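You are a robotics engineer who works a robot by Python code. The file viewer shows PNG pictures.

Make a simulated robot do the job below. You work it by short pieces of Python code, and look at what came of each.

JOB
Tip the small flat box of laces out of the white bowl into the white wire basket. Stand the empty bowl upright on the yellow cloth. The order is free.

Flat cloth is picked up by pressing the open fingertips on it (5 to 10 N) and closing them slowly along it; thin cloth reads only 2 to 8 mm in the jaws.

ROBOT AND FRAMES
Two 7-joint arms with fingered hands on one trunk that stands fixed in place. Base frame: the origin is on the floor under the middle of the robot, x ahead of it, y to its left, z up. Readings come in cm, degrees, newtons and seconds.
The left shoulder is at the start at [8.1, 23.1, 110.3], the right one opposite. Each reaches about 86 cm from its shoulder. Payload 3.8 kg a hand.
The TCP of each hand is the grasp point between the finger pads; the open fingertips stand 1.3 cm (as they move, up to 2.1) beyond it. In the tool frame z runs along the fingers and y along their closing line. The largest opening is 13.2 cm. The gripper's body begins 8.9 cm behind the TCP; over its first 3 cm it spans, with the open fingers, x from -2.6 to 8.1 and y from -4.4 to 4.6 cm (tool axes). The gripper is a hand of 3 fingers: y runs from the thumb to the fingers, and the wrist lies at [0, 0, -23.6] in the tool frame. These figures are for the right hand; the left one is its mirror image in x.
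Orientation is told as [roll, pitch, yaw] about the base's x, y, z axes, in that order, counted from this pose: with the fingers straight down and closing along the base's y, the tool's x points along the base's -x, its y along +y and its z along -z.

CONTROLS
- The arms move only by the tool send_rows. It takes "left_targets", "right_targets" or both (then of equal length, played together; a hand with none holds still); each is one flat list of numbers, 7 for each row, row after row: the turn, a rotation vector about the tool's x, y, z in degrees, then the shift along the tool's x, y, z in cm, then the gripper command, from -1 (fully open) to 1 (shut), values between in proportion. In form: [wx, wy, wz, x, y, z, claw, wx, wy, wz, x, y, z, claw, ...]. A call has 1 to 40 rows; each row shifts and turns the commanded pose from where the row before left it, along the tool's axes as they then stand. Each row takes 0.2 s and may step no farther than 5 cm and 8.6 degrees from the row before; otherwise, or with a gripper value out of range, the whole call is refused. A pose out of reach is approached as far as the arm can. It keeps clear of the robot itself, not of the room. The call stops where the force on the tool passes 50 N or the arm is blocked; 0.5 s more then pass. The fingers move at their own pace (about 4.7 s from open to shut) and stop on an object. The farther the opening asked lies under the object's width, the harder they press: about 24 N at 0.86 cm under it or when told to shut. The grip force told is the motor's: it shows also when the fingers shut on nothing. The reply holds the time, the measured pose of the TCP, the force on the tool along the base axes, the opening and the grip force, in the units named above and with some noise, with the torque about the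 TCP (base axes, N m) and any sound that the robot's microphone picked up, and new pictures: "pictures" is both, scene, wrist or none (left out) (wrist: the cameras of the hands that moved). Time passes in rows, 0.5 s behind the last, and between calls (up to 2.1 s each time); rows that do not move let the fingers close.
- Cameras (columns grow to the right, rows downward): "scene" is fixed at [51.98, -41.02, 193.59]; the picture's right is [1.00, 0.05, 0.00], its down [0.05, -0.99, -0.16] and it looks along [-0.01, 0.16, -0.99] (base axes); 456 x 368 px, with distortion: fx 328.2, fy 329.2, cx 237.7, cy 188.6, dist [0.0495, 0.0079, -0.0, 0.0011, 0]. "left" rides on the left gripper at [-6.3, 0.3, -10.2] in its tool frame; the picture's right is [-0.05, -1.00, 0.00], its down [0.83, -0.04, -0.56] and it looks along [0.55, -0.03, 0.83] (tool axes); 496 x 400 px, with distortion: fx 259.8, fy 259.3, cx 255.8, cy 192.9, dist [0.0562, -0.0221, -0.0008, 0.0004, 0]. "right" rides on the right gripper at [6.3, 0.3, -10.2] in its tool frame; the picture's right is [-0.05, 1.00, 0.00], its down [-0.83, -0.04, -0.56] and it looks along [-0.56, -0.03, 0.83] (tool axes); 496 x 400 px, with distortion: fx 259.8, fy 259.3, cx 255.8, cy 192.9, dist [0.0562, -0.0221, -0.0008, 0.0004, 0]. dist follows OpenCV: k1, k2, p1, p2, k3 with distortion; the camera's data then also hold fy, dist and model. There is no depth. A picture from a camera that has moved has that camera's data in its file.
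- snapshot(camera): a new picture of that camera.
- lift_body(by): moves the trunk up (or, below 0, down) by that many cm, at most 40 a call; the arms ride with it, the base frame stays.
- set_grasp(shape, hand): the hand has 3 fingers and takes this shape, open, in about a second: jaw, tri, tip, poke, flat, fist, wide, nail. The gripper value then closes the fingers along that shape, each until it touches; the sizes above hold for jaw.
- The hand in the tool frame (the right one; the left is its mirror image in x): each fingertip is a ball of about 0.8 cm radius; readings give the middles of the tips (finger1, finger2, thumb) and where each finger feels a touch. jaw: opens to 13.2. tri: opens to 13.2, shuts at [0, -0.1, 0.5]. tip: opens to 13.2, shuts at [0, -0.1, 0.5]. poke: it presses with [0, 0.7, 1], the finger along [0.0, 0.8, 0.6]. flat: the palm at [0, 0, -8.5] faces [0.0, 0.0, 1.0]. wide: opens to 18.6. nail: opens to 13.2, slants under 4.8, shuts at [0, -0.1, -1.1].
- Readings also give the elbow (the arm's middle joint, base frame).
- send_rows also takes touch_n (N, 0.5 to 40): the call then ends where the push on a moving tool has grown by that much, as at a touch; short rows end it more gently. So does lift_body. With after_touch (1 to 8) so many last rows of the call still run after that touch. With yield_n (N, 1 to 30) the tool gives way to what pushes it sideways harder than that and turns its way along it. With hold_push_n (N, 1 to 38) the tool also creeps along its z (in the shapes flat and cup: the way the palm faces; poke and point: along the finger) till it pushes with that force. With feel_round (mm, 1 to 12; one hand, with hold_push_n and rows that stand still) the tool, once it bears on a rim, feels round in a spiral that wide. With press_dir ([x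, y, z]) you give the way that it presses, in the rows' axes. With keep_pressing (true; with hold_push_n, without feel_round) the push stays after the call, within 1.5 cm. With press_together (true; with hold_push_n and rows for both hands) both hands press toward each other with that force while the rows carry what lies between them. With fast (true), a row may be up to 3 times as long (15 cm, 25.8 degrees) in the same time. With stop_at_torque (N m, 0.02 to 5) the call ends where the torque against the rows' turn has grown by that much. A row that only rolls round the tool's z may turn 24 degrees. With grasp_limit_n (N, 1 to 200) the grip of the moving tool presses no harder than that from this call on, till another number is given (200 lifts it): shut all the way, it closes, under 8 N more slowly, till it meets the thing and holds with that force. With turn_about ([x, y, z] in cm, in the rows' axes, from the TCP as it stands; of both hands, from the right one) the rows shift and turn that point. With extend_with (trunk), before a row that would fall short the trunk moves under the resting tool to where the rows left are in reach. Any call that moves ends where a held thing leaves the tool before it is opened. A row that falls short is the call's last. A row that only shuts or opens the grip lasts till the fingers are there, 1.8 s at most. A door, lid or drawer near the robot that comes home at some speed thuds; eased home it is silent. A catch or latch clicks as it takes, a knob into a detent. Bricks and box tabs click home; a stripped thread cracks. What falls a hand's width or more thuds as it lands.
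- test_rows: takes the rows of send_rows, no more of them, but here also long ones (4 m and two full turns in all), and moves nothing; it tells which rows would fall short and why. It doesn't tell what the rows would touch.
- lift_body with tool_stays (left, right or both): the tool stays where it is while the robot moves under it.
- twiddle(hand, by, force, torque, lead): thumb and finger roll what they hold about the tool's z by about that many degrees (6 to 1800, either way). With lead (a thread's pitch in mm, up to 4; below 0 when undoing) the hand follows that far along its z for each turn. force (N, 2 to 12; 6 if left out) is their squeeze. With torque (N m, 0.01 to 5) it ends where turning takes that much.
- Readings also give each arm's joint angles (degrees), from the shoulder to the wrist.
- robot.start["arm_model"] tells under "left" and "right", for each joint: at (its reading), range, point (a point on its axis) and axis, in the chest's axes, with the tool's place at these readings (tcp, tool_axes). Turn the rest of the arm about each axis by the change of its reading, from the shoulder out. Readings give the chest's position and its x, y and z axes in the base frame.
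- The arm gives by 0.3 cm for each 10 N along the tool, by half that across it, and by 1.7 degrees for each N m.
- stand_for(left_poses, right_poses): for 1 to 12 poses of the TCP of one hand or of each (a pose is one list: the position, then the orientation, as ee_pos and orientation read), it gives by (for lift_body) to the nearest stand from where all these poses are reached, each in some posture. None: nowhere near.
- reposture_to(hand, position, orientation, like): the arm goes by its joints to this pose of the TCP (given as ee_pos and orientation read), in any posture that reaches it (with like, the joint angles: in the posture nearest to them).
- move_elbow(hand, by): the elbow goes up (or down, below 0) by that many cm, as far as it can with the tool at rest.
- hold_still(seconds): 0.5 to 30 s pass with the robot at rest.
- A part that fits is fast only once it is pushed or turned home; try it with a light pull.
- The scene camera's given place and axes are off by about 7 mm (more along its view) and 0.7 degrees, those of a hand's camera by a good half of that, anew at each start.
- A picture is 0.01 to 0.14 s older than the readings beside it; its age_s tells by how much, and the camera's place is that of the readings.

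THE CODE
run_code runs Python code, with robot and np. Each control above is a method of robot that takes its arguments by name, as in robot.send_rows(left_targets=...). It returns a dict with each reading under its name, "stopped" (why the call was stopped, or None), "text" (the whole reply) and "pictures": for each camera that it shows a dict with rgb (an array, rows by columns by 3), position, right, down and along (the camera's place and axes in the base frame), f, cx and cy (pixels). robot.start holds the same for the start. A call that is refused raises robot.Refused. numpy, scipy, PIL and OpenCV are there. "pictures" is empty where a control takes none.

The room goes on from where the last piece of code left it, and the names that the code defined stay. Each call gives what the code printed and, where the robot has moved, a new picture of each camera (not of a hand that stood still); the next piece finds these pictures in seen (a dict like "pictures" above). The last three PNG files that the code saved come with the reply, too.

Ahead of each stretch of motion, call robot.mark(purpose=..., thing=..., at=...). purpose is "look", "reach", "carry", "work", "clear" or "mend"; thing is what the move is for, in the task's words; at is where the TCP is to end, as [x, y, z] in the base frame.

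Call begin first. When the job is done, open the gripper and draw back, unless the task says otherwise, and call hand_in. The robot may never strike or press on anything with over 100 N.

Request:
begin()

```text
The code runs in /workdir/runs/start0.
t: 0.0
left_ee_pos: [30.22, -4.07, 122.61]
left_orientation: [0.0, 0.0, 0.1]
left_contact_force: [-0.5, -0.3, 0.4]
left_wrist_torque: [0.02, -0.02, -0.02]
left_gripper_width: 13.19
left_finger_force: 0.2
left_shape: jaw
left_fingertips: [[-1.31, 7.42, 0.55], [1.21, 7.4, 0.57], [0.01, -7.48, 0.32]]
left_joint angles: [153.9, 35.5, -57.3, 83.7, -49.2, 115.2, 9.6]
left_elbow: [32.33, 21.91, 131.78]
right_ee_pos: [31.85, -30.26, 125.61]
right_orientation: [-0.1, 0.0, 0.0]
right_contact_force: [0.4, 0.5, 0.9]
right_wrist_torque: [0.0, 0.02, 0.02]
right_gripper_width: 13.2
right_finger_force: 0.1
right_shape: jaw
right_fingertips: [[1.2, 7.43, 0.55], [-1.25, 7.35, 0.51], [0.01, -7.51, 0.36]]
right_joint angles: [36.3, 146.6, 24.0, 86.4, -30.1, 115.0, 119.3]
right_elbow: [8.45, -41.56, 134.47]
trunk travel left (down, up): [-38.3, 9.8]
chest position: [3.87, -0.1, 108.28]
chest axes: [[0.8996, 0.0, -0.4366], [0.0, 1.0, 0.0], [0.4366, 0.0, 0.8996]]
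at 0 s; pictures: scene, right, left
```

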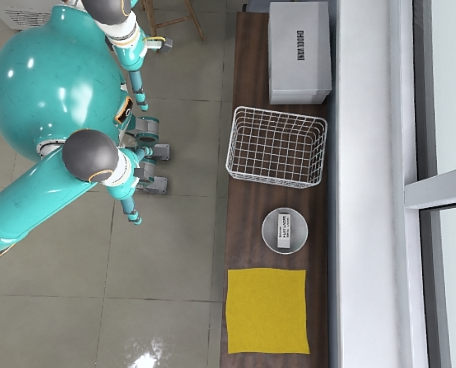

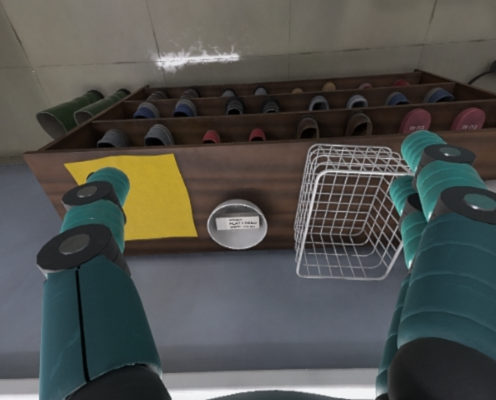

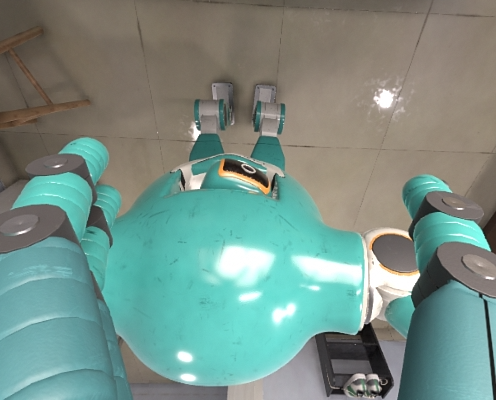

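```python
import cv2, numpy as np
from PIL import Image
print(robot.start.keys())
P=robot.start['pictures']
for k,v in P.items():
    print(k,{a:b for a,b in v.items() if a!='rgb'})
print(robot.start['arm_model'])
def crop(p,x0,y0,x1,y1,s,name):
    im=Image.fromarray(p['rgb'][y0:y1,x0:x1]).resize(((x1-x0)*s,(y1-y0)*s),Image.BICUBIC); im.save(name)
crop(P['scene'],200,80,360,368,4,'a.png')
crop(P['right'],180,120,430,300,5,'b.png')
crop(P['scene'],250,195,320,265,12,'c.png')
```

```text
dict_keys(['stopped', 'text', 't', 'left_ee_pos', 'left_orientation', 'left_contact_force', 'left_wrist_torque', 'left_gripper_width', 'left_finger_force', 'left_shape', 'left_fingertips', 'left_joint angles', 'left_elbow', 'right_ee_pos', 'right_orientation', 'right_contact_force', 'right_wrist_torque', 'right_gripper_width', 'right_finger_force', 'right_shape', 'right_fingertips', 'right_joint angles', 'right_elbow', 'trunk travel left (down, up)', 'chest position', 'chest axes', 'pictures', 'arm_model'])
scene {'position': array([ 51.98, -41.02, 193.59]), 'right': array([0.9988, 0.0499, 0.    ]), 'down': array([ 0.0492, -0.9858, -0.1606]), 'along': array([-0.008 ,  0.1604, -0.987 ]), 'f': 328.2, 'cx': 237.7, 'cy': 188.6, 'fy': 329.2, 'dist': array([ 0.0495,  0.0079, -0.    ,  0.0011,  0.    ]), 'model': 'radial', 'age_s': 0.081}
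right {'position': array([ 25.39, -29.94, 135.81]), 'right': array([5.160e-02, 9.986e-01, 2.000e-04]), 'down': array([ 0.8298, -0.043 ,  0.5563]), 'along': array([ 0.5556, -0.0286, -0.831 ]), 'f': 259.8, 'cx': 255.8, 'cy': 192.9, 'fy': 259.3, 'dist': array([ 0.0562, -0.0221, -0.0008,  0.0004,  0.    ]), 'model': 'radial', 'age_s': 0.086}
left {'position': array([ 36.53,  -3.99, 132.75]), 'right': array([ 0.0533, -0.9985,  0.0016]), 'down': array([-0.8306, -0.0434,  0.5552]), 'along': array([-0.5543, -0.0309, -0.8317]), 'f': 259.8, 'cx': 255.8, 'cy': 192.9, 'fy': 259.3, 'dist': array([ 0.0562, -0.0221, -0.0008,  0.0004,  0.    ]), 'model': 'radial', 'age_s': 0.086}
{'left': {'at': [153.94, 35.54, -57.28, 83.67, -49.21, 115.16, 9.57], 'range': [[-66.0, 170.0], [-23.0, 147.0], [-147.0, 147.0], [2.0, 144.0], [-164.0, 164.0], [-115.0, 115.0], [-172.0, 172.0]], 'point': [[2.0, 17.39, 0.0], [2.9, 23.15, 3.7], [6.93, 23.62, 12.48], [15.25, 22.05, 33.61], [13.54, 13.99, 39.22], [7.04, -4.07, 45.64], [9.44, -4.07, 40.69]], 'axis': [[0.0, -0.9553, -0.2955], [-0.8983, -0.1298, 0.4197], [-0.4169, -0.0489, -0.9076], [0.8306, -0.4261, -0.3586], [0.321, 0.8924, -0.317], [0.8872, -0.1662, 0.4305], [-0.4365, 0.0002, 0.8997]], 'slides': [False, False, False, False, False, False, False], 'tcp': [17.36, -4.08, 24.37], 'tool_axes': [[-0.8997, -0.0002, -0.4365], [0.0, 1.0, -0.0003], [0.4365, -0.0002, -0.8997]]}, 'right': {'at': [36.28, 146.55, 24.0, 86.43, -30.09, 114.99, 119.32], 'range': [[-66.0, 170.0], [-23.0, 147.0], [-147.0, 147.0], [2.0, 144.0], [-164.0, 164.0], [-115.0, 115.0], [-172.0, 172.0]], 'point': [[2.0, -17.39, 0.0], [3.21, -24.17, 0.38], [-0.42, -29.86, 7.31], [-7.26, -41.69, 25.51], [-3.46, -39.29, 34.41], [7.18, -30.31, 49.1], [9.59, -30.31, 44.15]], 'axis': [[0.0, -0.9553,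 0.2955], [-0.8062, -0.1748, -0.5652], [-0.3752, -0.5875, 0.7169], [-0.7458, 0.6507, 0.1429], [0.526, 0.4436, 0.7256], [-0.4403, 0.872, -0.2139], [0.4373, 0.0002, -0.8993]], 'slides': [False, False, False, False, False, False, False], 'tcp': [17.52, -30.31, 27.84], 'tool_axes': [[-0.8993, 0.0002, -0.4373], [0.0001, 1.0, 0.0002], [0.4373, 0.0002, -0.8993]]}}
at 0 s; pictures: a.png, b.png, c.png
```

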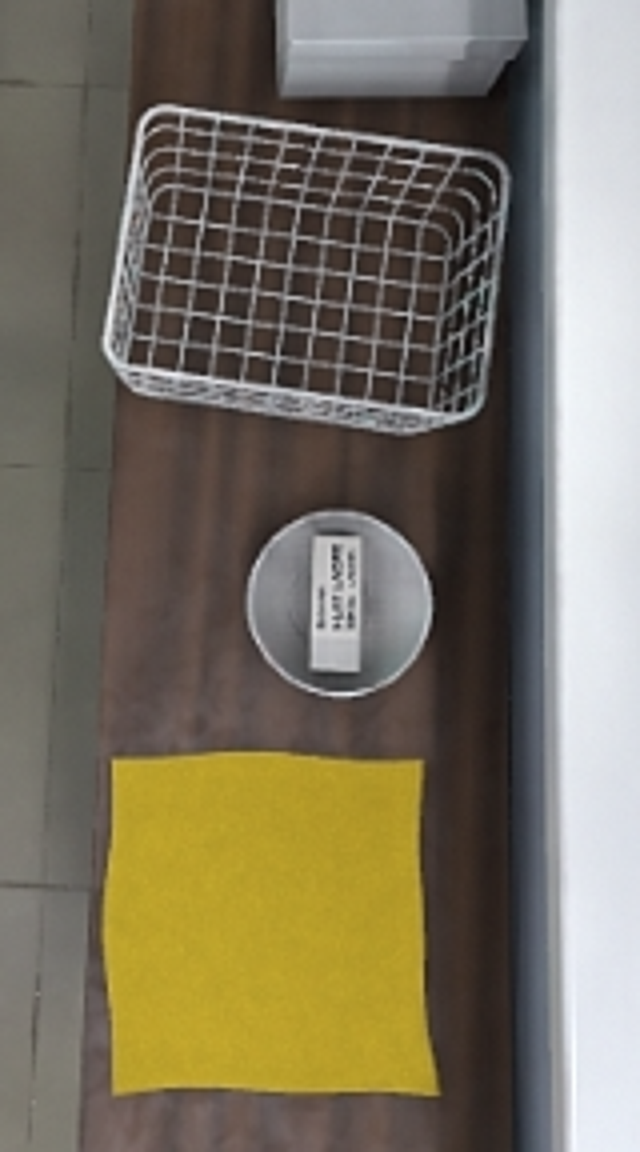

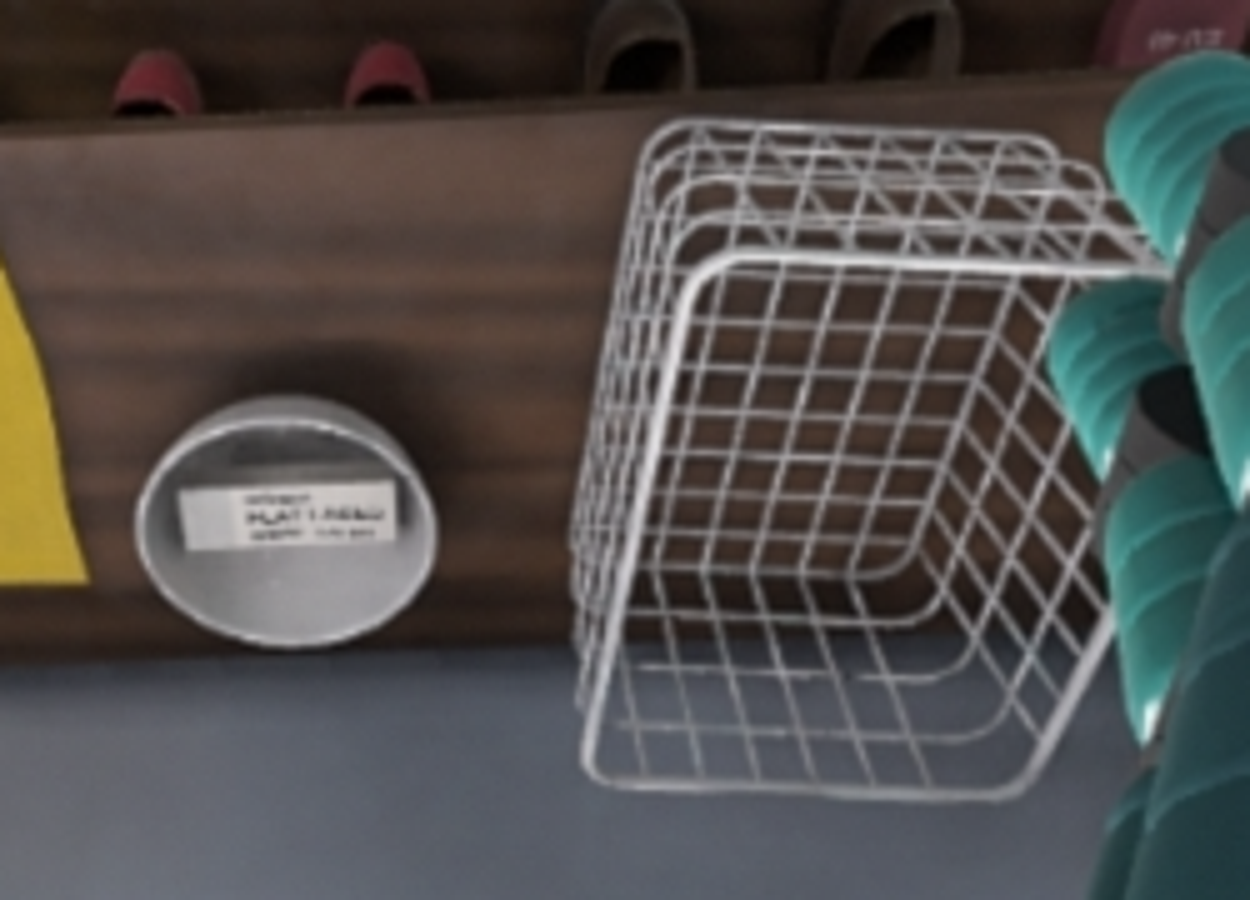

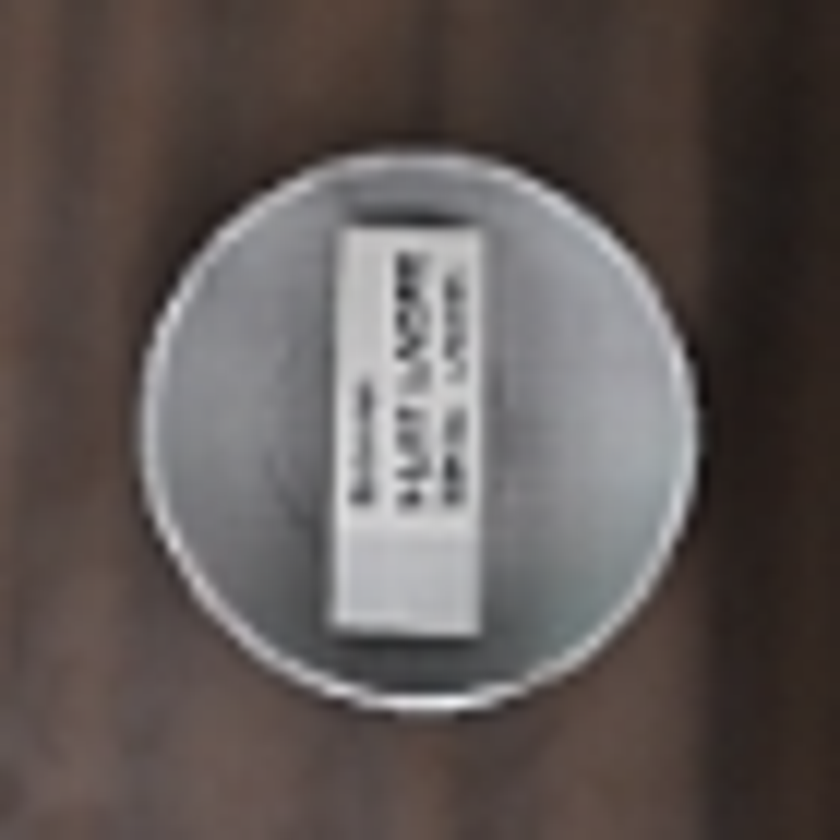

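```python
from scipy.spatial.transform import Rotation as Rot
from scipy.optimize import least_squares
def K(p): return np.array([[p['f'],0,p['cx']],[0,p['fy'],p['cy']],[0,0,1.]])
def ray(p,u,v):
    x,y=cv2.undistortPoints(np.array([[[u,v]]],float),K(p),np.array(p['dist'],float))[0,0]
    d=x*np.array(p['right'])+y*np.array(p['down'])+np.array(p['along']); return np.array(p['position']),d/np.linalg.norm(d)
def proj(p,X):
    X=np.atleast_2d(X)-np.array(p['position']); c=np.stack([X@p['right'],X@p['down'],X@p['along']],1)
    return cv2.projectPoints(c,np.zeros(3),np.zeros(3),K(p),np.array(p['dist'],float))[0][:,0]
def tri(*obs):
    A=np.zeros((3,3));b=np.zeros(3);R=[]
    for p,u,v in obs:
        o,d=ray(p,u,v);M=np.eye(3)-np.outer(d,d);A+=M;b+=M@o;R.append((o,M))
    X=np.linalg.solve(A,b);return X.round(2),[round(float(np.linalg.norm(M@(X-o))),2) for o,M in R]
def onz(p,u,v,z):
    o,d=ray(p,u,v);return (o+d*(z-o[2])/d[2]).round(2)
S0=P['scene'];R0=P['right']
a=lambda x,y:(S0,200+(x+.5)/4-.5,80+(y+.5)/4-.5)
b=lambda x,y:(R0,180+(x+.5)/5-.5,120+(y+.5)/5-.5)
c=lambda x,y:(S0,250+(x+.5)/12-.5,195+(y+.5)/12-.5)
print('cloth far left',tri(a(424,760),b(89,583)))
print('cloth near left',tri(a(112,759),(R0,173.5,153.5)))
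print('cloth near right',tri(a(113,1094),(R0,63.5,163.5)))
print('box',tri(c(340,228),b(394,480)),tri(c(484,228),b(397,538)),tri(c(480,637),b(187,550)),tri(c(331,632),b(180,489)))
crop(R0,40,130,290,270,5,'a.png')
crop(R0,195,185,280,260,12,'b.png')
```

```text
cloth far left (array([ 74.66, -48.67,  82.47]), [0.01, 0.01])
cloth near left (array([ 49.25, -49.67,  82.81]), [0.27, 0.27])
cloth near right (array([ 50.8 , -75.  ,  82.24]), [0.32, 0.32])
box (array([ 64.52, -31.28,  87.14]), [0.05, 0.05]) (array([ 68.4 , -31.19,  86.94]), [0.18, 0.18]) (array([ 68.57, -41.85,  86.97]), [0.0, 0.0]) (array([ 64.67, -41.81,  86.9 ]), [0.13, 0.13])
at 0 s; pictures: a.png, b.png
```

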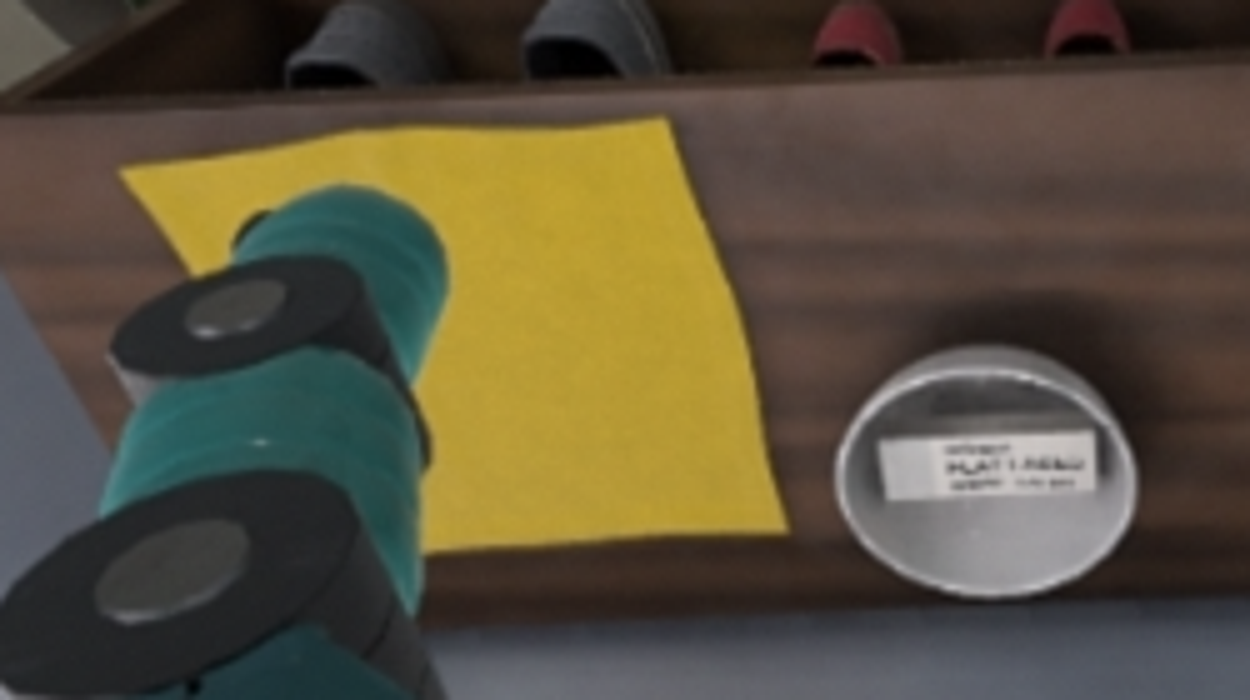

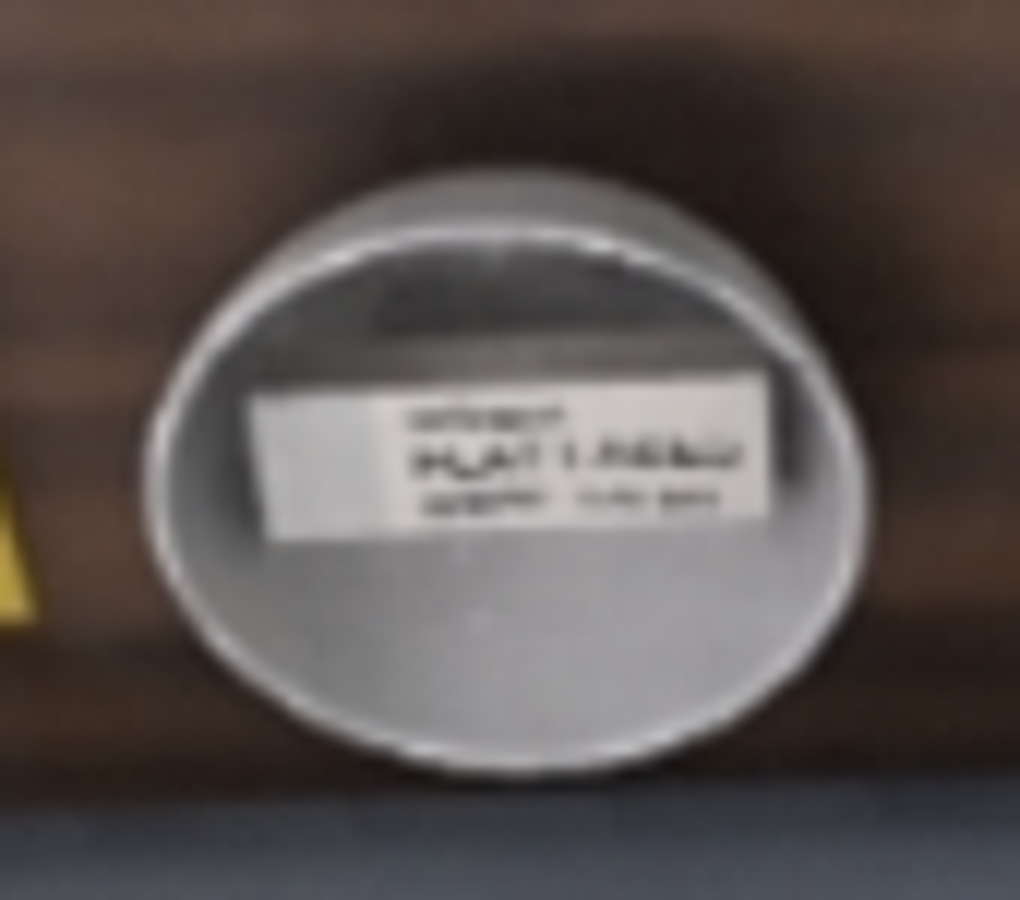

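```python
d=lambda x,y:(R0,195+(x+.5)/12-.5,185+(y+.5)/12-.5)
obs=[c(*q) for q in [(415,158),(147,430),(692,430),(420,704),(228,238),(612,238),(612,628),(226,624)]]+[d(*q) for q in [(500,230),(155,480),(858,520),(520,762),(250,305),(750,315),(260,660),(780,670)]]
def fit(obs,x0):
    def f(x):
        return [np.linalg.norm((lambda o,dd:(o+dd*(x[2]-o[2])/dd[2]))(*ray(*ob))[:2]-x[:2])-x[3] for ob in obs]
    r=least_squares(f,x0);return r.x.round(2),r.fun.round(2)
print(fit(obs,[66,-36,89,7]))
# basket rim
print('near right',tri(a(110,362),b(703,268)))
print('far right',tri(a(470,413),b(594,776)))
print('far left',tri(a(502,160),b(1020,792)))
for z in (93,95,97): print(z,[onz(*a(*q),z) for q in [(110,362),(470,413),(502,160),(148,110)]],[onz(*b(*q),z) for q in [(703,268),(594,776),(1020,792)]])
print('bottom',[onz(*a(*q),82.6) for q in [(135,390),(432,430),(450,230),(160,190)]],[onz(*b(*q),82.6) for q in [(665,130),(1045,142),(905,570)]])
print('cloth',[onz(*a(*q),82.4) for q in [(112,759),(424,760),(439,1095),(113,1094)]])
print('table',[onz(*a(*q),82.4) for q in [(105,600),(512,600),(515,1000)]],onz(*b(300,657),82.4),onz(*b(300,120),82.4))
print('shoebox',[onz(*a(*q),82.4) for q in [(280,97),(490,97)]])
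crop(S0,200,0,456,368,3,'a.png')
crop(R0,0,0,496,400,2,'b.png')
```

```text
(array([ 66.63, -36.55,  88.51,   7.06]), array([ 0.11,  0.15,  0.1 ,  0.03,  0.03,  0.2 ,  0.02,  0.2 , -0.13,
        0.01, -0.11,  0.02, -0.03, -0.22, -0.31, -0.08]))
near right (array([ 47.76, -20.04,  97.21]), [0.12, 0.12])
far right (array([ 74.86, -22.52,  96.47]), [0.19, 0.19])
far left (array([77.19, -2.67, 96.11]), [0.36, 0.36])
93 [array([ 47.56, -19.  ,  93.  ]), array([ 75.69, -21.65,  93.  ]), array([77.93, -1.05, 93.  ]), array([49.49,  1.82, 93.  ])] [array([ 50.18, -19.09,  93.  ]), array([ 79.17, -22.08,  93.  ]), array([81.19, -0.97, 93.  ])]
95 [array([ 47.65, -19.44,  95.  ]), array([ 75.22, -22.04,  95.  ]), array([77.42, -1.85, 95.  ]), array([49.54,  0.97, 95.  ])] [array([ 49.02, -19.6 ,  95.  ]), array([ 76.66, -22.44,  95.  ]), array([78.59, -2.32, 95.  ])]
97 [array([ 47.74, -19.87,  97.  ]), array([ 74.74, -22.42,  97.  ]), array([76.9 , -2.64, 97.  ]), array([49.59,  0.12, 97.  ])] [array([ 47.87, -20.11,  97.  ]), array([ 74.15, -22.81,  97.  ]), array([75.98, -3.67, 97.  ])]
bottom [array([ 49.39, -19.07,  82.6 ]), array([ 74.93, -21.28,  82.6 ]), array([76.18, -3.51, 82.6 ]), array([50.66, -1.07, 82.6 ])] [array([ 49.16, -18.72,  82.6 ]), array([50.69, -2.26, 82.6 ]), array([75.81, -3.95, 82.6 ])]
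cloth [array([ 49.1 , -49.94,  82.4 ]), array([ 74.68, -48.67,  82.4 ]), array([ 76.04, -73.85,  82.4 ]), array([ 50.57, -75.19,  82.4 ])]
table [array([ 47.8 , -37.06,  82.4 ]), array([ 81.83, -35.3 ,  82.4 ]), array([ 82. , -66.6,  82.4])] [ 81.16 -37.52  82.4 ] [ 47.92 -34.65  82.4 ]
shoebox [array([60.92,  8.11, 82.4 ]), array([79.53,  8.94, 82.4 ])]
at 0 s; pictures: a.png, b.png
```

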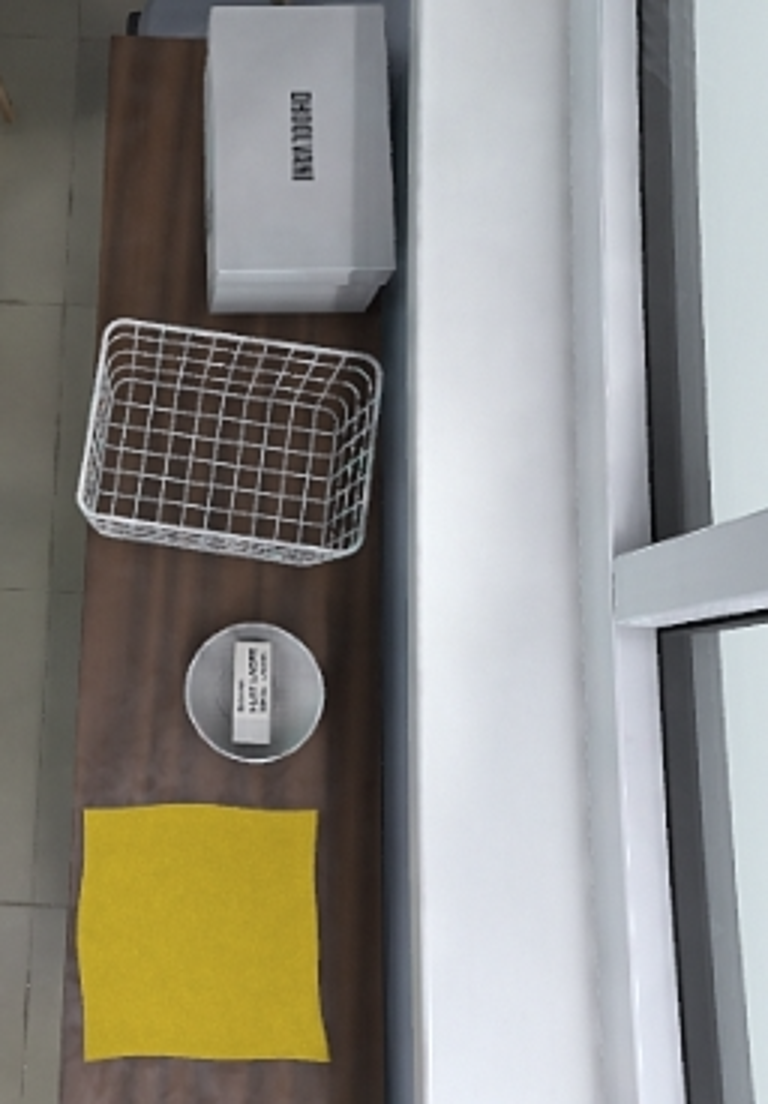

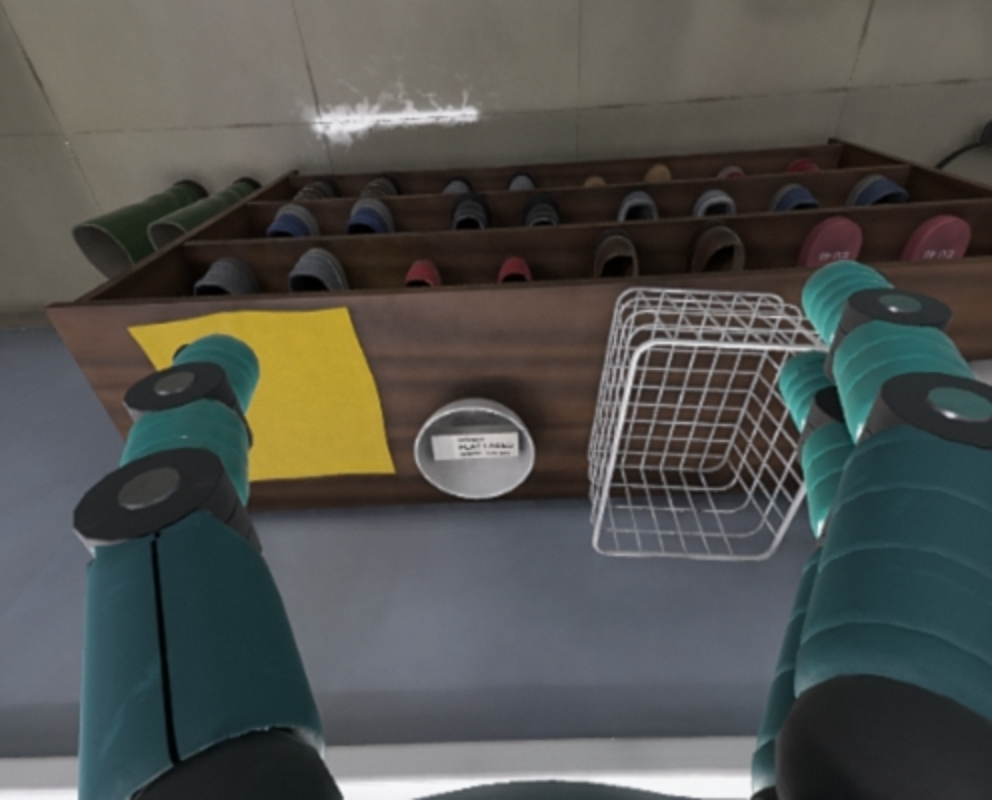

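```python
R_ref=np.diag([-1.,1,-1])
def ori2R(o): return Rot.from_euler('xyz',o,degrees=True).as_matrix()@R_ref
def R2ori(R): return Rot.from_matrix(R@R_ref.T).as_euler('xyz',degrees=True)
st=robot.start
p0=np.array(st['right_ee_pos']);Rs=ori2R(st['right_orientation'])
def tool_on_x(p,u,v,x,pp,RR):
    o,dd=ray(p,u,v);o=RR.T@(o-pp);dd=RR.T@dd;return (o+dd*(x-o[0])/dd[0]).round(2)
print('thumb',tool_on_x(R0,86,191,1.0,p0,Rs),tool_on_x(R0,73,244,1.15,p0,Rs))
print('finger',tool_on_x(R0,450,151,2.2,p0,Rs),tool_on_x(R0,479,201,2.3,p0,Rs))
# sill edge
for z in (110,115,120,125,130): print(z,onz(S0,337,200,z),onz(R0,250,370.5,z))
AM=st['arm_model']['right']
cp=np.array(st['chest position']);CA=np.array(st['chest axes']).T
def fk(q,cp=cp,CA=CA):
    Rr=np.eye(3);t=np.zeros(3);pts=[]
    for i in range(7):
        pt=np.array(AM['point'][i]);ax=np.array(AM['axis'][i]);ax=ax/np.linalg.norm(ax)
        pts.append(cp+CA@(Rr@pt+t))
        Ri=Rot.from_rotvec(ax*np.radians(q[i]-AM['at'][i])).as_matrix()
        t=t+Rr@(pt-Ri@pt);Rr=Rr@Ri
    return cp+CA@(Rr@np.array(AM['tcp'])+t),CA@Rr@np.array(AM['tool_axes']).T,np.array(pts)
print(fk(AM['at']))
lo,hi=np.array(AM['range']).T
def ik(p,R,q0,w=0.01):
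    def f(q):
        pp,RR,_=fk(q);return np.r_[pp-p,np.degrees(Rot.from_matrix(RR@R.T).as_rotvec())*.5,w*(q-q0),0.002*(q-(lo+hi)/2)]
    r=least_squares(f,np.clip(q0,lo+.1,hi-.1),bounds=(lo,hi));return r.x,np.linalg.norm(r.fun[:6])
def az(a): return np.array([np.cos(np.radians(a)),np.sin(np.radians(a)),0])
UP=np.array([0,0,1.])
def graspR(a,lean,thumb_in=True):
    r=az(a);l=np.radians(lean);z=-(np.cos(l)*UP+np.sin(l)*r);y=np.cos(l)*r-np.sin(l)*UP
    if not thumb_in:y=-y
    return np.stack([np.cross(y,z),y,z],1)
BC=np.array([66.63,-36.55,88.5])
def rows_from(poses,p,R):
    out=[]
    for pp,RR,g in poses:
        out+=list(np.degrees(Rot.from_matrix(R.T@RR).as_rotvec()))+list(R.T@(pp-p))+[g];p,R=pp,RR
    return [float(x) for x in out]
for A,ti in ((180,True),(205,True),(180,False)):
    Rg=graspR(A,18,ti);pg=BC+az(A)*6.6-UP*1.8
    q=np.array(AM['at'],float)
    for s in np.linspace(0,1,8)[1:]:
        q,e=ik(p0+(pg-p0)*s,Rs@Rot.from_rotvec(Rot.from_matrix(Rs.T@Rg).as_rotvec()*s).as_matrix(),q)
    print(A,ti,q.round(),round(e,2),fk(q)[2][3].round())
    print(robot.test_rows(right_targets=rows_from([(pg,Rg,0)],p0,Rs))['text'])
```

```text
thumb [ 1.   -6.75 -1.37] [ 1.15 -5.34 -4.54]
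finger [ 2.2   6.82 -1.76] [ 2.3   5.67 -4.79]
110 [ 76.76 -29.11 110.  ] [ 88.17 -34.43 110.  ]
115 [ 75.28 -29.82 115.  ] [ 76.01 -33.56 115.  ]
120 [ 73.79 -30.53 120.  ] [ 63.85 -32.69 120.  ]
125 [ 72.31 -31.24 125.  ] [ 51.68 -31.82 125.  ]
130 [ 70.83 -31.96 130.  ] [ 39.52 -30.95 130.  ]
(array([ 31.785936, -30.41    , 125.675632]), array([[-9.9993546e-01,  1.7728000e-04,  7.6070000e-04],
       [ 2.0000000e-04,  1.0000000e+00,  2.0000000e-04],
       [-7.6070000e-04,  1.3626000e-04, -9.9993546e-01]]), array([[  5.6692  , -17.49    , 107.4068  ],
       [  6.923624, -24.27    , 107.220362],
       [  6.683714, -29.96    , 115.039448],
       [  8.47657 , -41.79    , 134.398512],
       [ 15.78079 , -39.39    , 140.745872],
       [ 31.766188, -30.41    , 149.315572],
       [ 31.773054, -30.41    , 143.810346]]))
180 True [-31. 147.  31.  86. -55.  40.  22.] 0.02 [ 27. -42. 124.]
every row is in reach
right fingertips at the last pose, as now bent (base frame): [[53.1, -37.7, 84.0], [53.1, -35.3, 84.0], [67.3, -36.5, 88.7]]
205 True [-39. 142.  38.  76. -43.  46. -20.] 0.03 [ 27. -45. 121.]
every row is in reach
right fingertips at the last pose, as now bent (base frame): [[54.9, -43.3, 84.0], [53.9, -41.1, 84.0], [67.2, -36.3, 88.7]]
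180 False [-27. 147.  18.  84. -26.  34. 172.] 4.82 [ 26. -42. 124.]
right hand would fall short: row 1 (row 1: joint 2, 7 at its end (1 is at the shoulder); short by 11.8 cm and 23.0 degrees; another posture of the arm reaches the last pose; with extend_with the robot looks for a place from which the rows are in reach)
right fingertips at the last pose, as now bent (base frame): [[67.2, -35.3, 88.6], [67.2, -37.7, 88.6], [53.0, -36.5, 84.1]]
at 0 s; pictures: scene
```

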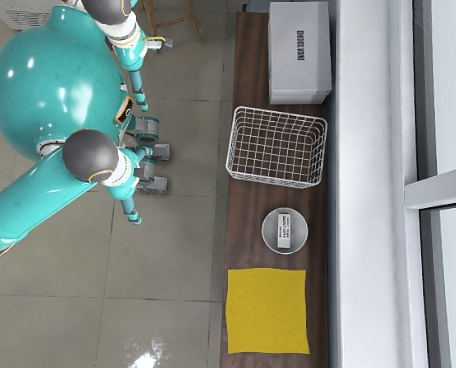

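```python
def Rz(a): return Rot.from_euler('z',a,degrees=True).as_matrix()
def Rtip(dz,th): return Rot.from_rotvec(np.cross(UP,az(dz))*np.radians(th)).as_matrix()
def plan(A,yaw,D,lip,lean=18):
    Rg=graspR(A,lean);off=az(A)*6.6-UP*1.8
    out=[]
    def add(cc,Rb): out.append((cc+Rb@off,Rb@Rg,0))
    add(BC+UP*8+az(A)*2.5,np.eye(3));add(BC,np.eye(3));add(BC+[-2,0,9],Rz(yaw*.2));add(BC+[-3,4,18],Rz(yaw*.5))
    for th,z in ((20,103),(45,99),(70,95),(90,lip[2]),(105,lip[2]),(125,lip[2]+5)):
        Rt=Rtip(D,th);L=np.array([lip[0],lip[1],z])+az(D)*7*max(0,np.cos(np.radians(th)))
        add(L-Rt@az(D)*7.2,Rt@Rz(yaw))
    return out
for name,args in dict(o1=(205,80,150,(65,-12,93.5)),o1b=(205,60,145,(65,-12,95.5)),o3=(155,-65,240,(64,-8,92)),o3b=(160,-50,250,(63,-8,93))).items():
    pl=plan(*args);print(name)
    q=np.array(AM['at'],float);pp,RR=p0,Rs
    for p_,R_,_ in pl:
        for s in np.linspace(0,1,5)[1:]:
            q,e=ik(pp+(p_-pp)*s,RR@Rot.from_rotvec(Rot.from_matrix(RR.T@R_).as_rotvec()*s).as_matrix(),q)
        pp,RR=p_,R_
        print('  ',p_.round(),q.round(),round(e,1),'elbow',fk(q)[2][3].round(),'wrist',fk(q)[2][5].round())
    print(robot.test_rows(right_targets=rows_from(pl,p0,Rs))['text'])
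```

```text
o1
   [ 58. -40.  95.] [-24. 136.  35.  80. -47.  56. -17.] 0.0 elbow [ 23. -46. 124.] wrist [ 52. -43. 117.]
   [ 61. -39.  87.] [-36. 144.  33.  76. -38.  44. -23.] 0.0 elbow [ 27. -44. 122.] wrist [ 54. -42. 109.]
   [ 60. -41.  96.] [-27. 141.  33.  69. -33.  62. -44.] 0.0 elbow [ 25. -44. 124.] wrist [ 54. -46. 118.]
   [ 61. -39. 105.] [-38. 147.  57.  43. -38.  89. -67.] 0.1 elbow [ 28. -41. 122.] wrist [ 58. -45. 127.]
   [ 67. -19. 105.] [-47. 147.  90.  75. -71.  75. -71.] 7.2 elbow [ 29. -41. 121.] wrist [ 54. -26. 126.]
   [ 67. -18. 106.] [-45. 147.  90.  89. -96.  70. -57.] 4.0 elbow [ 29. -41. 121.] wrist [ 50. -20. 125.]
   [ 66. -18. 106.] [ -49.  147.   90.  106. -129.   75.  -39.] 3.0 elbow [ 29. -42. 120.] wrist [ 45. -16. 118.]
   [ 64. -17. 105.] [ -58.  147.   90.  117. -156.   84.  -31.] 4.0 elbow [ 30. -42. 117.] wrist [ 41. -15. 111.]
   [ 62. -15. 105.] [ -50.  147.   79.  125. -164.   90.  -27.] 6.4 elbow [ 30. -42. 119.] wrist [ 37. -15. 110.]
   [ 58. -13. 109.] [ -34.  147.   69.  133. -164.   97.  -27.] 11.3 elbow [ 28. -41. 124.] wrist [ 33. -14. 112.]
right hand would fall short: row 5, 6, 7, 8, 9, 10 (row 5: joint 2 at its end (1 is at the shoulder); short by 18.6 cm and 39.0 degrees; another posture of the arm reaches the last pose; with extend_with the robot looks for a place from which the rows are in reach)
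right fingertips at the last pose, as now bent (base frame): [[55.1, -16.4, 115.6], [55.1, -18.3, 114.2], [61.8, -9.6, 104.0]]
o1b
   [ 58. -40.  95.] [-24. 136.  35.  80. -47.  56. -17.] 0.0 elbow [ 23. -46. 124.] wrist [ 52. -43. 117.]
   [ 61. -39.  87.] [-36. 144.  33.  76. -38.  44. -23.] 0.0 elbow [ 27. -44. 122.] wrist [ 54. -42. 109.]
   [ 59. -41.  96.] [-25. 140.  31.  72. -35.  60. -38.] 0.0 elbow [ 24. -45. 124.] wrist [ 54. -45. 118.]
   [ 60. -38. 105.] [-23. 147.  34.  56. -27.  78. -58.] 0.0 elbow [ 26. -41. 126.] wrist [ 56. -44. 127.]
   [ 65. -19. 105.] [-46. 147.  90.  78. -75.  74. -48.] 4.3 elbow [ 29. -41. 121.] wrist [ 53. -25. 126.]
   [ 65. -19. 105.] [ -45.  147.   90.   94. -103.   72.  -32.] 2.3 elbow [ 29. -41. 121.] wrist [ 48. -19. 123.]
   [ 64. -18. 104.] [ -52.  147.   90.  111. -136.   80.  -17.] 2.6 elbow [ 30. -42. 119.] wrist [ 43. -15. 116.]
   [ 63. -18. 106.] [ -58.  147.   90.  120. -160.   89.  -15.] 3.9 elbow [ 30. -42. 117.] wrist [ 40. -15. 111.]
   [ 61. -16. 106.] [ -47.  147.   76.  126. -164.   93.  -11.] 7.0 elbow [ 29. -42. 120.] wrist [ 37. -15. 110.]
   [ 58. -14. 110.] [ -31.  147.   67.  133. -164.   99.  -14.] 11.9 elbow [ 27. -41. 125.] wrist [ 33. -14. 112.]
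right hand would fall short: row 5, 6, 7, 8, 9, 10 (row 5: joint 2 at its end (1 is at the shoulder); short by 9.6 cm and 17.0 degrees; another posture of the arm reaches the last pose; with extend_with the robot looks for a place from which the rows are in reach)
right fingertips at the last pose, as now bent (base frame): [[54.6, -18.3, 115.5], [54.9, -20.0, 113.8], [62.0, -9.2, 106.2]]
o3
   [ 58. -33.  95.] [-22. 147.  39.  90. -66.  58.  61.] 0.0 elbow [ 26. -41. 126.] wrist [ 52. -30. 117.]
   [ 61. -34.  87.] [-42. 147.  52.  85. -77.  55.  63.] 0.0 elbow [ 29. -42. 121.] wrist [ 54. -31. 109.]
   [ 59. -32.  96.] [-32. 147.  55.  84. -73.  70.  75.] 0.0 elbow [ 27. -41. 124.] wrist [ 54. -28. 118.]
   [ 60. -27. 105.] [-44. 147.  90.  81. -86.  96.  97.] 3.6 elbow [ 29. -41. 122.] wrist [ 52. -24. 127.]
   [ 64.  -1. 106.] [-42. 147.  90.  96. -75.  68. 149.] 17.0 elbow [ 28. -41. 123.] wrist [ 47. -18. 125.]
   [ 64.  -2. 107.] [-44. 147.  90.  95. -74.  52. 151.] 9.3 elbow [ 29. -41. 122.] wrist [ 48. -18. 124.]
   [ 63.  -3. 107.] [-50. 147.  90.  95. -78.  32. 155.] 1.7 elbow [ 29. -42. 120.] wrist [ 49. -19. 120.]
   [ 62.  -5. 105.] [-39. 145.  61. 103. -69.  -8. 151.] 0.1 elbow [ 28. -42. 122.] wrist [ 48. -22. 111.]
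   [ 60.  -8. 105.] [-46. 141.  59. 109. -74. -29. 150.] 0.0 elbow [ 27. -45. 120.] wrist [ 45. -26. 105.]
   [ 58. -11. 109.] [-50. 139.  54. 110. -78. -56. 154.] 0.0 elbow [ 27. -46. 118.] wrist [ 44. -29. 101.]
right hand would fall short: row 4, 5, 6, 7, 9, 10 (row 4: joint 2 at its end (1 is at the shoulder); short by 7.1 cm and 13.0 degrees; another posture of the arm reaches the last pose; with extend_with the robot looks for a place from which the rows are in reach)
right fingertips at the last pose, as now bent (base frame): [[53.9, -10.0, 114.7], [55.3, -11.6, 115.7], [62.3, -11.6, 102.5]]
o3b
   [ 58. -33.  95.] [-19. 147.  34.  92. -63.  55.  53.] 0.0 elbow [ 25. -41. 127.] wrist [ 51. -31. 117.]
   [ 60. -34.  87.] [-38. 147.  46.  86. -72.  50.  56.] 0.0 elbow [ 28. -42. 122.] wrist [ 54. -32. 109.]
   [ 59. -33.  96.] [-24. 147.  43.  87. -67.  63.  65.] 0.0 elbow [ 26. -41. 126.] wrist [ 53. -30. 118.]
   [ 59. -28. 105.] [-44. 147.  89.  80. -85.  95.  85.] 1.3 elbow [ 29. -41. 122.] wrist [ 52. -24. 127.]
   [ 61.  -1. 106.] [-41. 147.  90.  99. -75.  68. 132.] 14.0 elbow [ 28. -41. 123.] wrist [ 46. -17. 125.]
   [ 61.  -2. 106.] [-44. 147.  90.  96. -72.  52. 133.] 6.7 elbow [ 29. -41. 122.] wrist [ 47. -18. 124.]
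   [ 60.  -3. 106.] [-49. 146.  87.  96. -64.  29. 128.] 0.0 elbow [ 29. -42. 120.] wrist [ 49. -20. 119.]
   [ 60.  -5. 105.] [-66. 140.  94. 104. -33.   7.  90.] 0.1 elbow [ 27. -46. 115.] wrist [ 47. -24. 111.]
   [ 59.  -8. 105.] [-66. 136.  82. 106.  75.  23. -18.] 0.0 elbow [ 26. -48. 115.] wrist [ 46. -28. 105.]
   [ 57. -12. 109.] [-66. 135.  73. 106.  84.  50. -23.] 0.0 elbow [ 26. -48. 115.] wrist [ 45. -30. 101.]
right hand would fall short: row 4, 5, 6, 7, 9 (row 4: joint 2 at its end (1 is at the shoulder); short by 3.0 cm and 4.0 degrees; another posture of the arm reaches the last pose; with extend_with the robot looks for a place from which the rows are in reach)
right fingertips at the last pose, as now bent (base frame): [[51.9, -10.3, 114.5], [53.4, -11.7, 115.7], [62.0, -11.9, 103.5]]
at 0 s; pictures: scene
```

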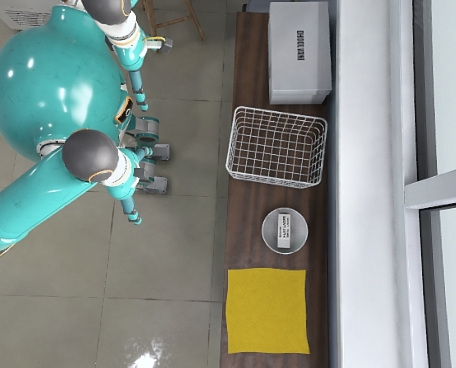

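```python
def ik2(p,R,q0,w=0.01,wm=0.004):
    def f(q):
        pp,RR,_=fk(q);m=(q-(lo+hi)/2)/((hi-lo)/2)
        return np.r_[pp-p,np.degrees(Rot.from_matrix(RR@R.T).as_rotvec())*.5,w*(q-q0),wm*100*m**2]
    r=least_squares(f,np.clip(q0,lo+.1,hi-.1),bounds=(lo,hi),max_nfev=60);return r.x,np.linalg.norm(r.fun[:6])
def follow(pl,q):
    pp,RR=pl[0][:2]
    for p_,R_,_ in pl:
        for s in np.linspace(0,1,4)[1:]:
            q,e=ik2(pp+(p_-pp)*s,RR@Rot.from_rotvec(Rot.from_matrix(RR.T@R_).as_rotvec()*s).as_matrix(),q)
        pp,RR=p_,R_
        print('  ',p_.round(),q.round(),round(e,1),'elbow',fk(q)[2][3].round(),'wrist',fk(q)[2][5].round())
qs=np.array(AM['at'],float)
for name,args in dict(o1=(205,80,150,(65,-12,93.5)),o3b=(160,-50,250,(63,-8,93))).items():
    pl=plan(*args)
    for seed in ([100,50,-70,80,0,70,0],[100,50,-70,80,150,-70,150]):
        q,e=ik2(pl[0][0],pl[0][1],np.array(seed,float));print(name,q.round(),e)
        follow(pl,q)
        print(' joint-line',[fk(qs+(q-qs)*s)[0].round().tolist() for s in np.linspace(0,1,7)])
```

```text
o1 [107.  93. -76.  89. -76.  73.  -4.] 0.023010893724757824
   [ 58. -40.  95.] [104.  93. -72.  89. -77.  74.  -3.] 0.0 elbow [ 23. -52. 115.] wrist [ 52. -43. 117.]
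   [ 61. -39.  87.] [ 96.  87. -72.  86. -81.  65.  -3.] 0.0 elbow [ 26. -51. 112.] wrist [ 54. -42. 109.]
   [ 60. -41.  96.] [102.  89. -66.  79. -73.  80. -25.] 0.0 elbow [ 25. -51. 114.] wrist [ 54. -46. 118.]
   [ 61. -39. 105.] [116.  79. -66.  60. -71.  99. -52.] 0.0 elbow [ 30. -47. 117.] wrist [ 58. -45. 127.]
   [ 67. -19. 105.] [126.  55. -73.  59. -81.  93. -73.] 0.0 elbow [ 37. -35. 119.] wrist [ 62. -22. 128.]
   [ 67. -18. 106.] [ 127.   64.  -77.   89. -102.   83.  -55.] 0.0 elbow [ 35. -39. 120.] wrist [ 54. -17. 126.]
   [ 66. -18. 106.] [ 125.   65.  -83.  111. -131.   86.  -37.] 0.0 elbow [ 35. -40. 119.] wrist [ 46. -13. 118.]
   [ 64. -17. 105.] [ 123.   61.  -91.  120. -156.   97.  -27.] 0.0 elbow [ 36. -39. 117.] wrist [ 42. -10. 111.]
   [ 62. -15. 105.] [ 134.   52. -113.  124. -164.  108.  -12.] 0.0 elbow [ 37. -33. 121.] wrist [ 39.  -8. 105.]
   [ 58. -13. 109.] [ 156.   24. -145.  124. -148.  115.   20.] 0.0 elbow [ 34. -17. 129.] wrist [ 37.  -7. 101.]
 joint-line [[32.0, -30.0, 126.0], [35.0, -38.0, 123.0], [39.0, -45.0, 118.0], [43.0, -48.0, 112.0], [49.0, -48.0, 105.0], [54.0, -45.0, 99.0], [58.0, -40.0, 95.0]]
o1 [ 137.   92. -114.   88.  113.  -64.  172.] 0.2603586368938786
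   [ 58. -40.  95.] [ 141.   91. -120.   89.  114.  -62.  172.] 0.1 elbow [ 23. -50. 121.] wrist [ 52. -44. 117.]
   [ 61. -39.  87.] [ 129.   85. -119.   86.  114.  -51.  172.] 0.0 elbow [ 26. -49. 119.] wrist [ 54. -42. 109.]
   [ 60. -41.  96.] [122.  90. -95.  79. 115. -73. 152.] 0.0 elbow [ 25. -50. 118.] wrist [ 54. -46. 118.]
   [ 61. -39. 105.] [123.  80. -80.  60. 116. -95. 126.] 0.0 elbow [ 29. -47. 119.] wrist [ 58. -45. 127.]
   [ 67. -19. 105.] [127.  55. -76.  59. 101. -91. 107.] 0.0 elbow [ 37. -35. 120.] wrist [ 62. -22. 128.]
   [ 67. -18. 106.] [126.  63. -75.  89.  77. -84. 125.] 0.0 elbow [ 35. -39. 119.] wrist [ 54. -17. 126.]
   [ 66. -18. 106.] [119.  64. -75. 111.  46. -90. 140.] 0.0 elbow [ 35. -40. 117.] wrist [ 46. -13. 118.]
   [ 64. -17. 105.] [ 110.   60.  -74.  120.   18. -101.  142.] 0.0 elbow [ 37. -40. 112.] wrist [ 42. -10. 111.]
   [ 62. -15. 105.] [  98.   53.  -71.  124.   -9. -110.  133.] 0.0 elbow [ 37. -38. 105.] wrist [ 39.  -8. 105.]
   [ 58. -13. 109.] [  86.   46.  -64.  125.  -42. -106.  114.] 0.0 elbow [ 36. -37.  98.] wrist [ 37.  -7. 101.]
 joint-line [[32.0, -30.0, 126.0], [38.0, -27.0, 130.0], [46.0, -33.0, 140.0], [57.0, -46.0, 141.0], [67.0, -54.0, 126.0], [69.0, -49.0, 106.0], [58.0, -41.0, 95.0]]
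o3b [114.  84. -79. 101. -93.  82.  63.] 0.04570456708042125
   [ 58. -33.  95.] [112.  84. -77. 101. -93.  83.  63.] 0.0 elbow [ 27. -49. 116.] wrist [ 51. -31. 117.]
   [ 60. -34.  87.] [104.  80. -78.  96. -99.  74.  63.] 0.0 elbow [ 29. -48. 113.] wrist [ 54. -32. 109.]
   [ 59. -33.  96.] [113.  81. -75.  97. -95.  88.  73.] 0.0 elbow [ 29. -48. 116.] wrist [ 53. -30. 118.]
   [ 59. -28. 105.] [127.  70. -77.  88. -90. 102.  89.] 0.0 elbow [ 32. -42. 120.] wrist [ 54. -23. 127.]
   [ 61.  -1. 106.] [135.  39. -78.  66. -81.  93. 130.] 0.0 elbow [ 38. -25. 122.] wrist [ 56.  -2. 129.]
   [ 61.  -2. 106.] [125.  56. -70.  89. -82.  71. 139.] 0.0 elbow [ 37. -36. 119.] wrist [ 52. -11. 126.]
   [ 60.  -3. 106.] [108.  70. -61. 106. -87.  43. 142.] 0.0 elbow [ 33. -44. 113.] wrist [ 49. -20. 119.]
   [ 60.  -5. 105.] [ 91.  76. -55. 113. -90.  18. 140.] 0.0 elbow [ 30. -48. 109.] wrist [ 48. -24. 111.]
   [ 59.  -8. 105.] [ 65.  71. -33. 114. -69.  11. 110.] 0.0 elbow [ 26. -50. 100.] wrist [ 46. -28. 105.]
   [ 57. -12. 109.] [ 47.  49.  -6. 113. -54.  20.  85.] 0.0 elbow [ 23. -45.  88.] wrist [ 45. -30. 101.]
 joint-line [[32.0, -30.0, 126.0], [35.0, -39.0, 122.0], [38.0, -45.0, 116.0], [43.0, -47.0, 109.0], [48.0, -45.0, 102.0], [54.0, -40.0, 97.0], [58.0, -33.0, 95.0]]
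o3b [ 144.   69. -147.   63.  156.  -60.  172.] 15.74059903638497
   [ 58. -33.  95.] [ 144.   69. -147.   63.  156.  -60.  172.] 15.7 elbow [ 31. -42. 124.] wrist [ 60. -45. 116.]
   [ 60. -34.  87.] [ 135.   69. -147.   69.  160.  -43.  172.] 13.4 elbow [ 32. -43. 120.] wrist [ 59. -45. 106.]
   [ 59. -33.  96.] [ 138.   64. -147.   48.  162.  -69.  172.] 19.0 elbow [ 33. -40. 122.] wrist [ 62. -46. 117.]
   [ 59. -28. 105.] [ 134.   44. -147.    2.  153. -107.  172.] 24.4 elbow [ 39. -30. 119.] wrist [ 64. -38. 132.]
   [ 61.  -1. 106.] [ 116.   31. -104.    2.  164.  -79.  172.] 44.7 elbow [ 41. -24. 110.] wrist [ 70. -29. 112.]
   [ 61.  -2. 106.] [103.  22. -63.   2. 164. -61. 172.] 39.8 elbow [ 40. -21. 103.] wrist [ 69. -23.  96.]
   [ 60.  -3. 106.] [ 98.  19. -44.   2. 164. -67. 172.] 33.8 elbow [ 40. -21. 100.] wrist [ 68. -22.  90.]
   [ 60.  -5. 105.] [ 94.  18. -31.   2. 164. -76. 172.] 29.2 elbow [ 39. -21.  98.] wrist [ 66. -22.  86.]
   [ 59.  -8. 105.] [ 90.  18. -23.   2. 164. -85. 172.] 26.6 elbow [ 39. -22.  97.] wrist [ 65. -24.  83.]
   [ 57. -12. 109.] [ 90.  17. -10.   2. 164. -94. 172.] 25.2 elbow [ 39. -22.  97.] wrist [ 65. -23.  82.]
 joint-line [[32.0, -30.0, 126.0], [39.0, -29.0, 132.0], [50.0, -41.0, 140.0], [65.0, -56.0, 131.0], [75.0, -57.0, 110.0], [73.0, -47.0, 94.0], [64.0, -39.0, 93.0]]
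at 0 s; pictures: none, as the robot has not moved
```

```python
A=162
Rg=graspR(A,18);pg=BC+az(A)*6.6-UP*1.8
ppre=pg-Rg[:,2]*14
q,e=ik2(ppre,Rg,np.array([114,84,-79,101,-93,82,63.]));print(ppre,R2ori(Rg),q.round(),e)
print([fk(qs+(q-qs)*s)[0].round().tolist() for s in np.linspace(0,1,9)])
robot.mark(purpose='reach',thing='white bowl',at=[float(x) for x in pg])
r=robot.reposture_to(hand='right',position=[float(x) for x in ppre],orientation=[float(x) for x in R2ori(Rg)],like=[float(x) for x in q])
print(r['text'])
```

```text
[ 56.23853023 -33.1736068  100.01479123] [-18.   0.  72.] [118.  87. -75. 102. -89.  88.  61.] 0.00498273434583219
[[32.0, -30.0, 126.0], [33.0, -37.0, 124.0], [35.0, -42.0, 120.0], [38.0, -45.0, 116.0], [41.0, -46.0, 111.0], [45.0, -45.0, 107.0], [49.0, -42.0, 103.0], [53.0, -38.0, 101.0], [56.0, -33.0, 100.0]]
t: 3.5
left_ee_pos: [30.22, -4.07, 122.6]
left_orientation: [0.0, 0.0, 0.1]
left_contact_force: [-0.4, -0.4, -0.2]
left_wrist_torque: [-0.01, 0.03, 0.0]
left_gripper_width: 13.19
left_finger_force: 0.1
left_shape: jaw
left_fingertips: [[-1.31, 7.42, 0.55], [1.21, 7.4, 0.57], [0.01, -7.48, 0.32]]
left_joint angles: [153.9, 35.5, -57.3, 83.7, -49.2, 115.1, 9.6]
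left_elbow: [32.11, 22.0, 132.01]
right_ee_pos: [56.34, -33.19, 99.96]
right_orientation: [-17.8, -0.1, 72.1]
right_contact_force: [-0.2, 0.2, 0.8]
right_wrist_torque: [-0.01, 0.01, -0.03]
right_gripper_width: 13.2
right_finger_force: 0.0
right_shape: jaw
right_fingertips: [[1.2, 7.43, 0.55], [-1.25, 7.35, 0.51], [0.01, -7.51, 0.36]]
right_joint angles: [117.6, 86.7, -74.2, 102.2, -88.7, 88.5, 60.7]
right_elbow: [26.14, -49.4, 117.82]
trunk travel left (down, up): [-38.3, 9.8]
chest position: [3.87, -0.11, 108.3]
chest axes: [[0.8998, 0.0001, -0.4363], [-0.0001, 1.0, 0.0001], [0.4363, -0.0001, 0.8998]]
at 4 s; pictures: scene, right
```

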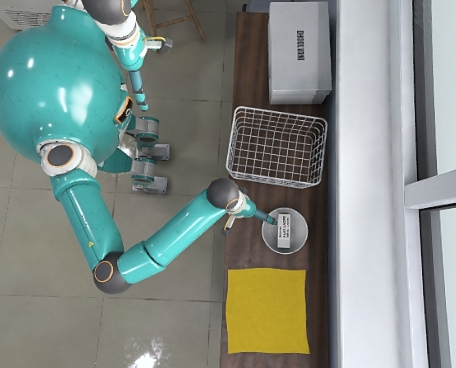

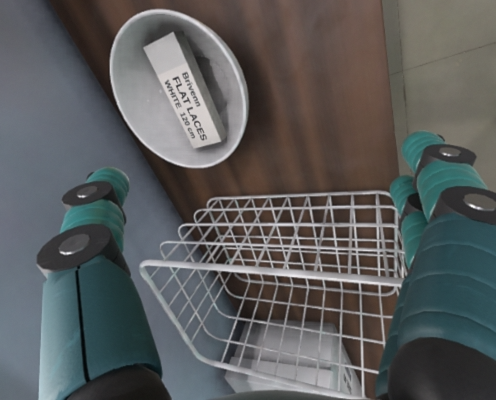

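```python
R1=seen['right'];S1=seen['scene'];last=r
crop(R1,95,0,265,180,6,'a.png')
crop(R1,130,180,420,400,4,'b.png')
def overlay(p,pts,box,s,name):
    x0,y0,x1,y1=box
    im=np.array(Image.fromarray(p['rgb'][y0:y1,x0:x1]).resize(((x1-x0)*s,(y1-y0)*s),Image.BICUBIC))
    for u,v in proj(p,np.array(pts,float)):
        if abs(u)<5000 and abs(v)<5000: cv2.circle(im,(int((u-x0+.5)*s),int((v-y0+.5)*s)),2,(255,0,0),-1)
    Image.fromarray(im).save(name)
overlay(R1,[BC+az(t)*7.06 for t in range(0,360,10)],(95,0,265,180),6,'c.png')
```

```text
at 4 s; pictures: a.png, b.png, c.png
```

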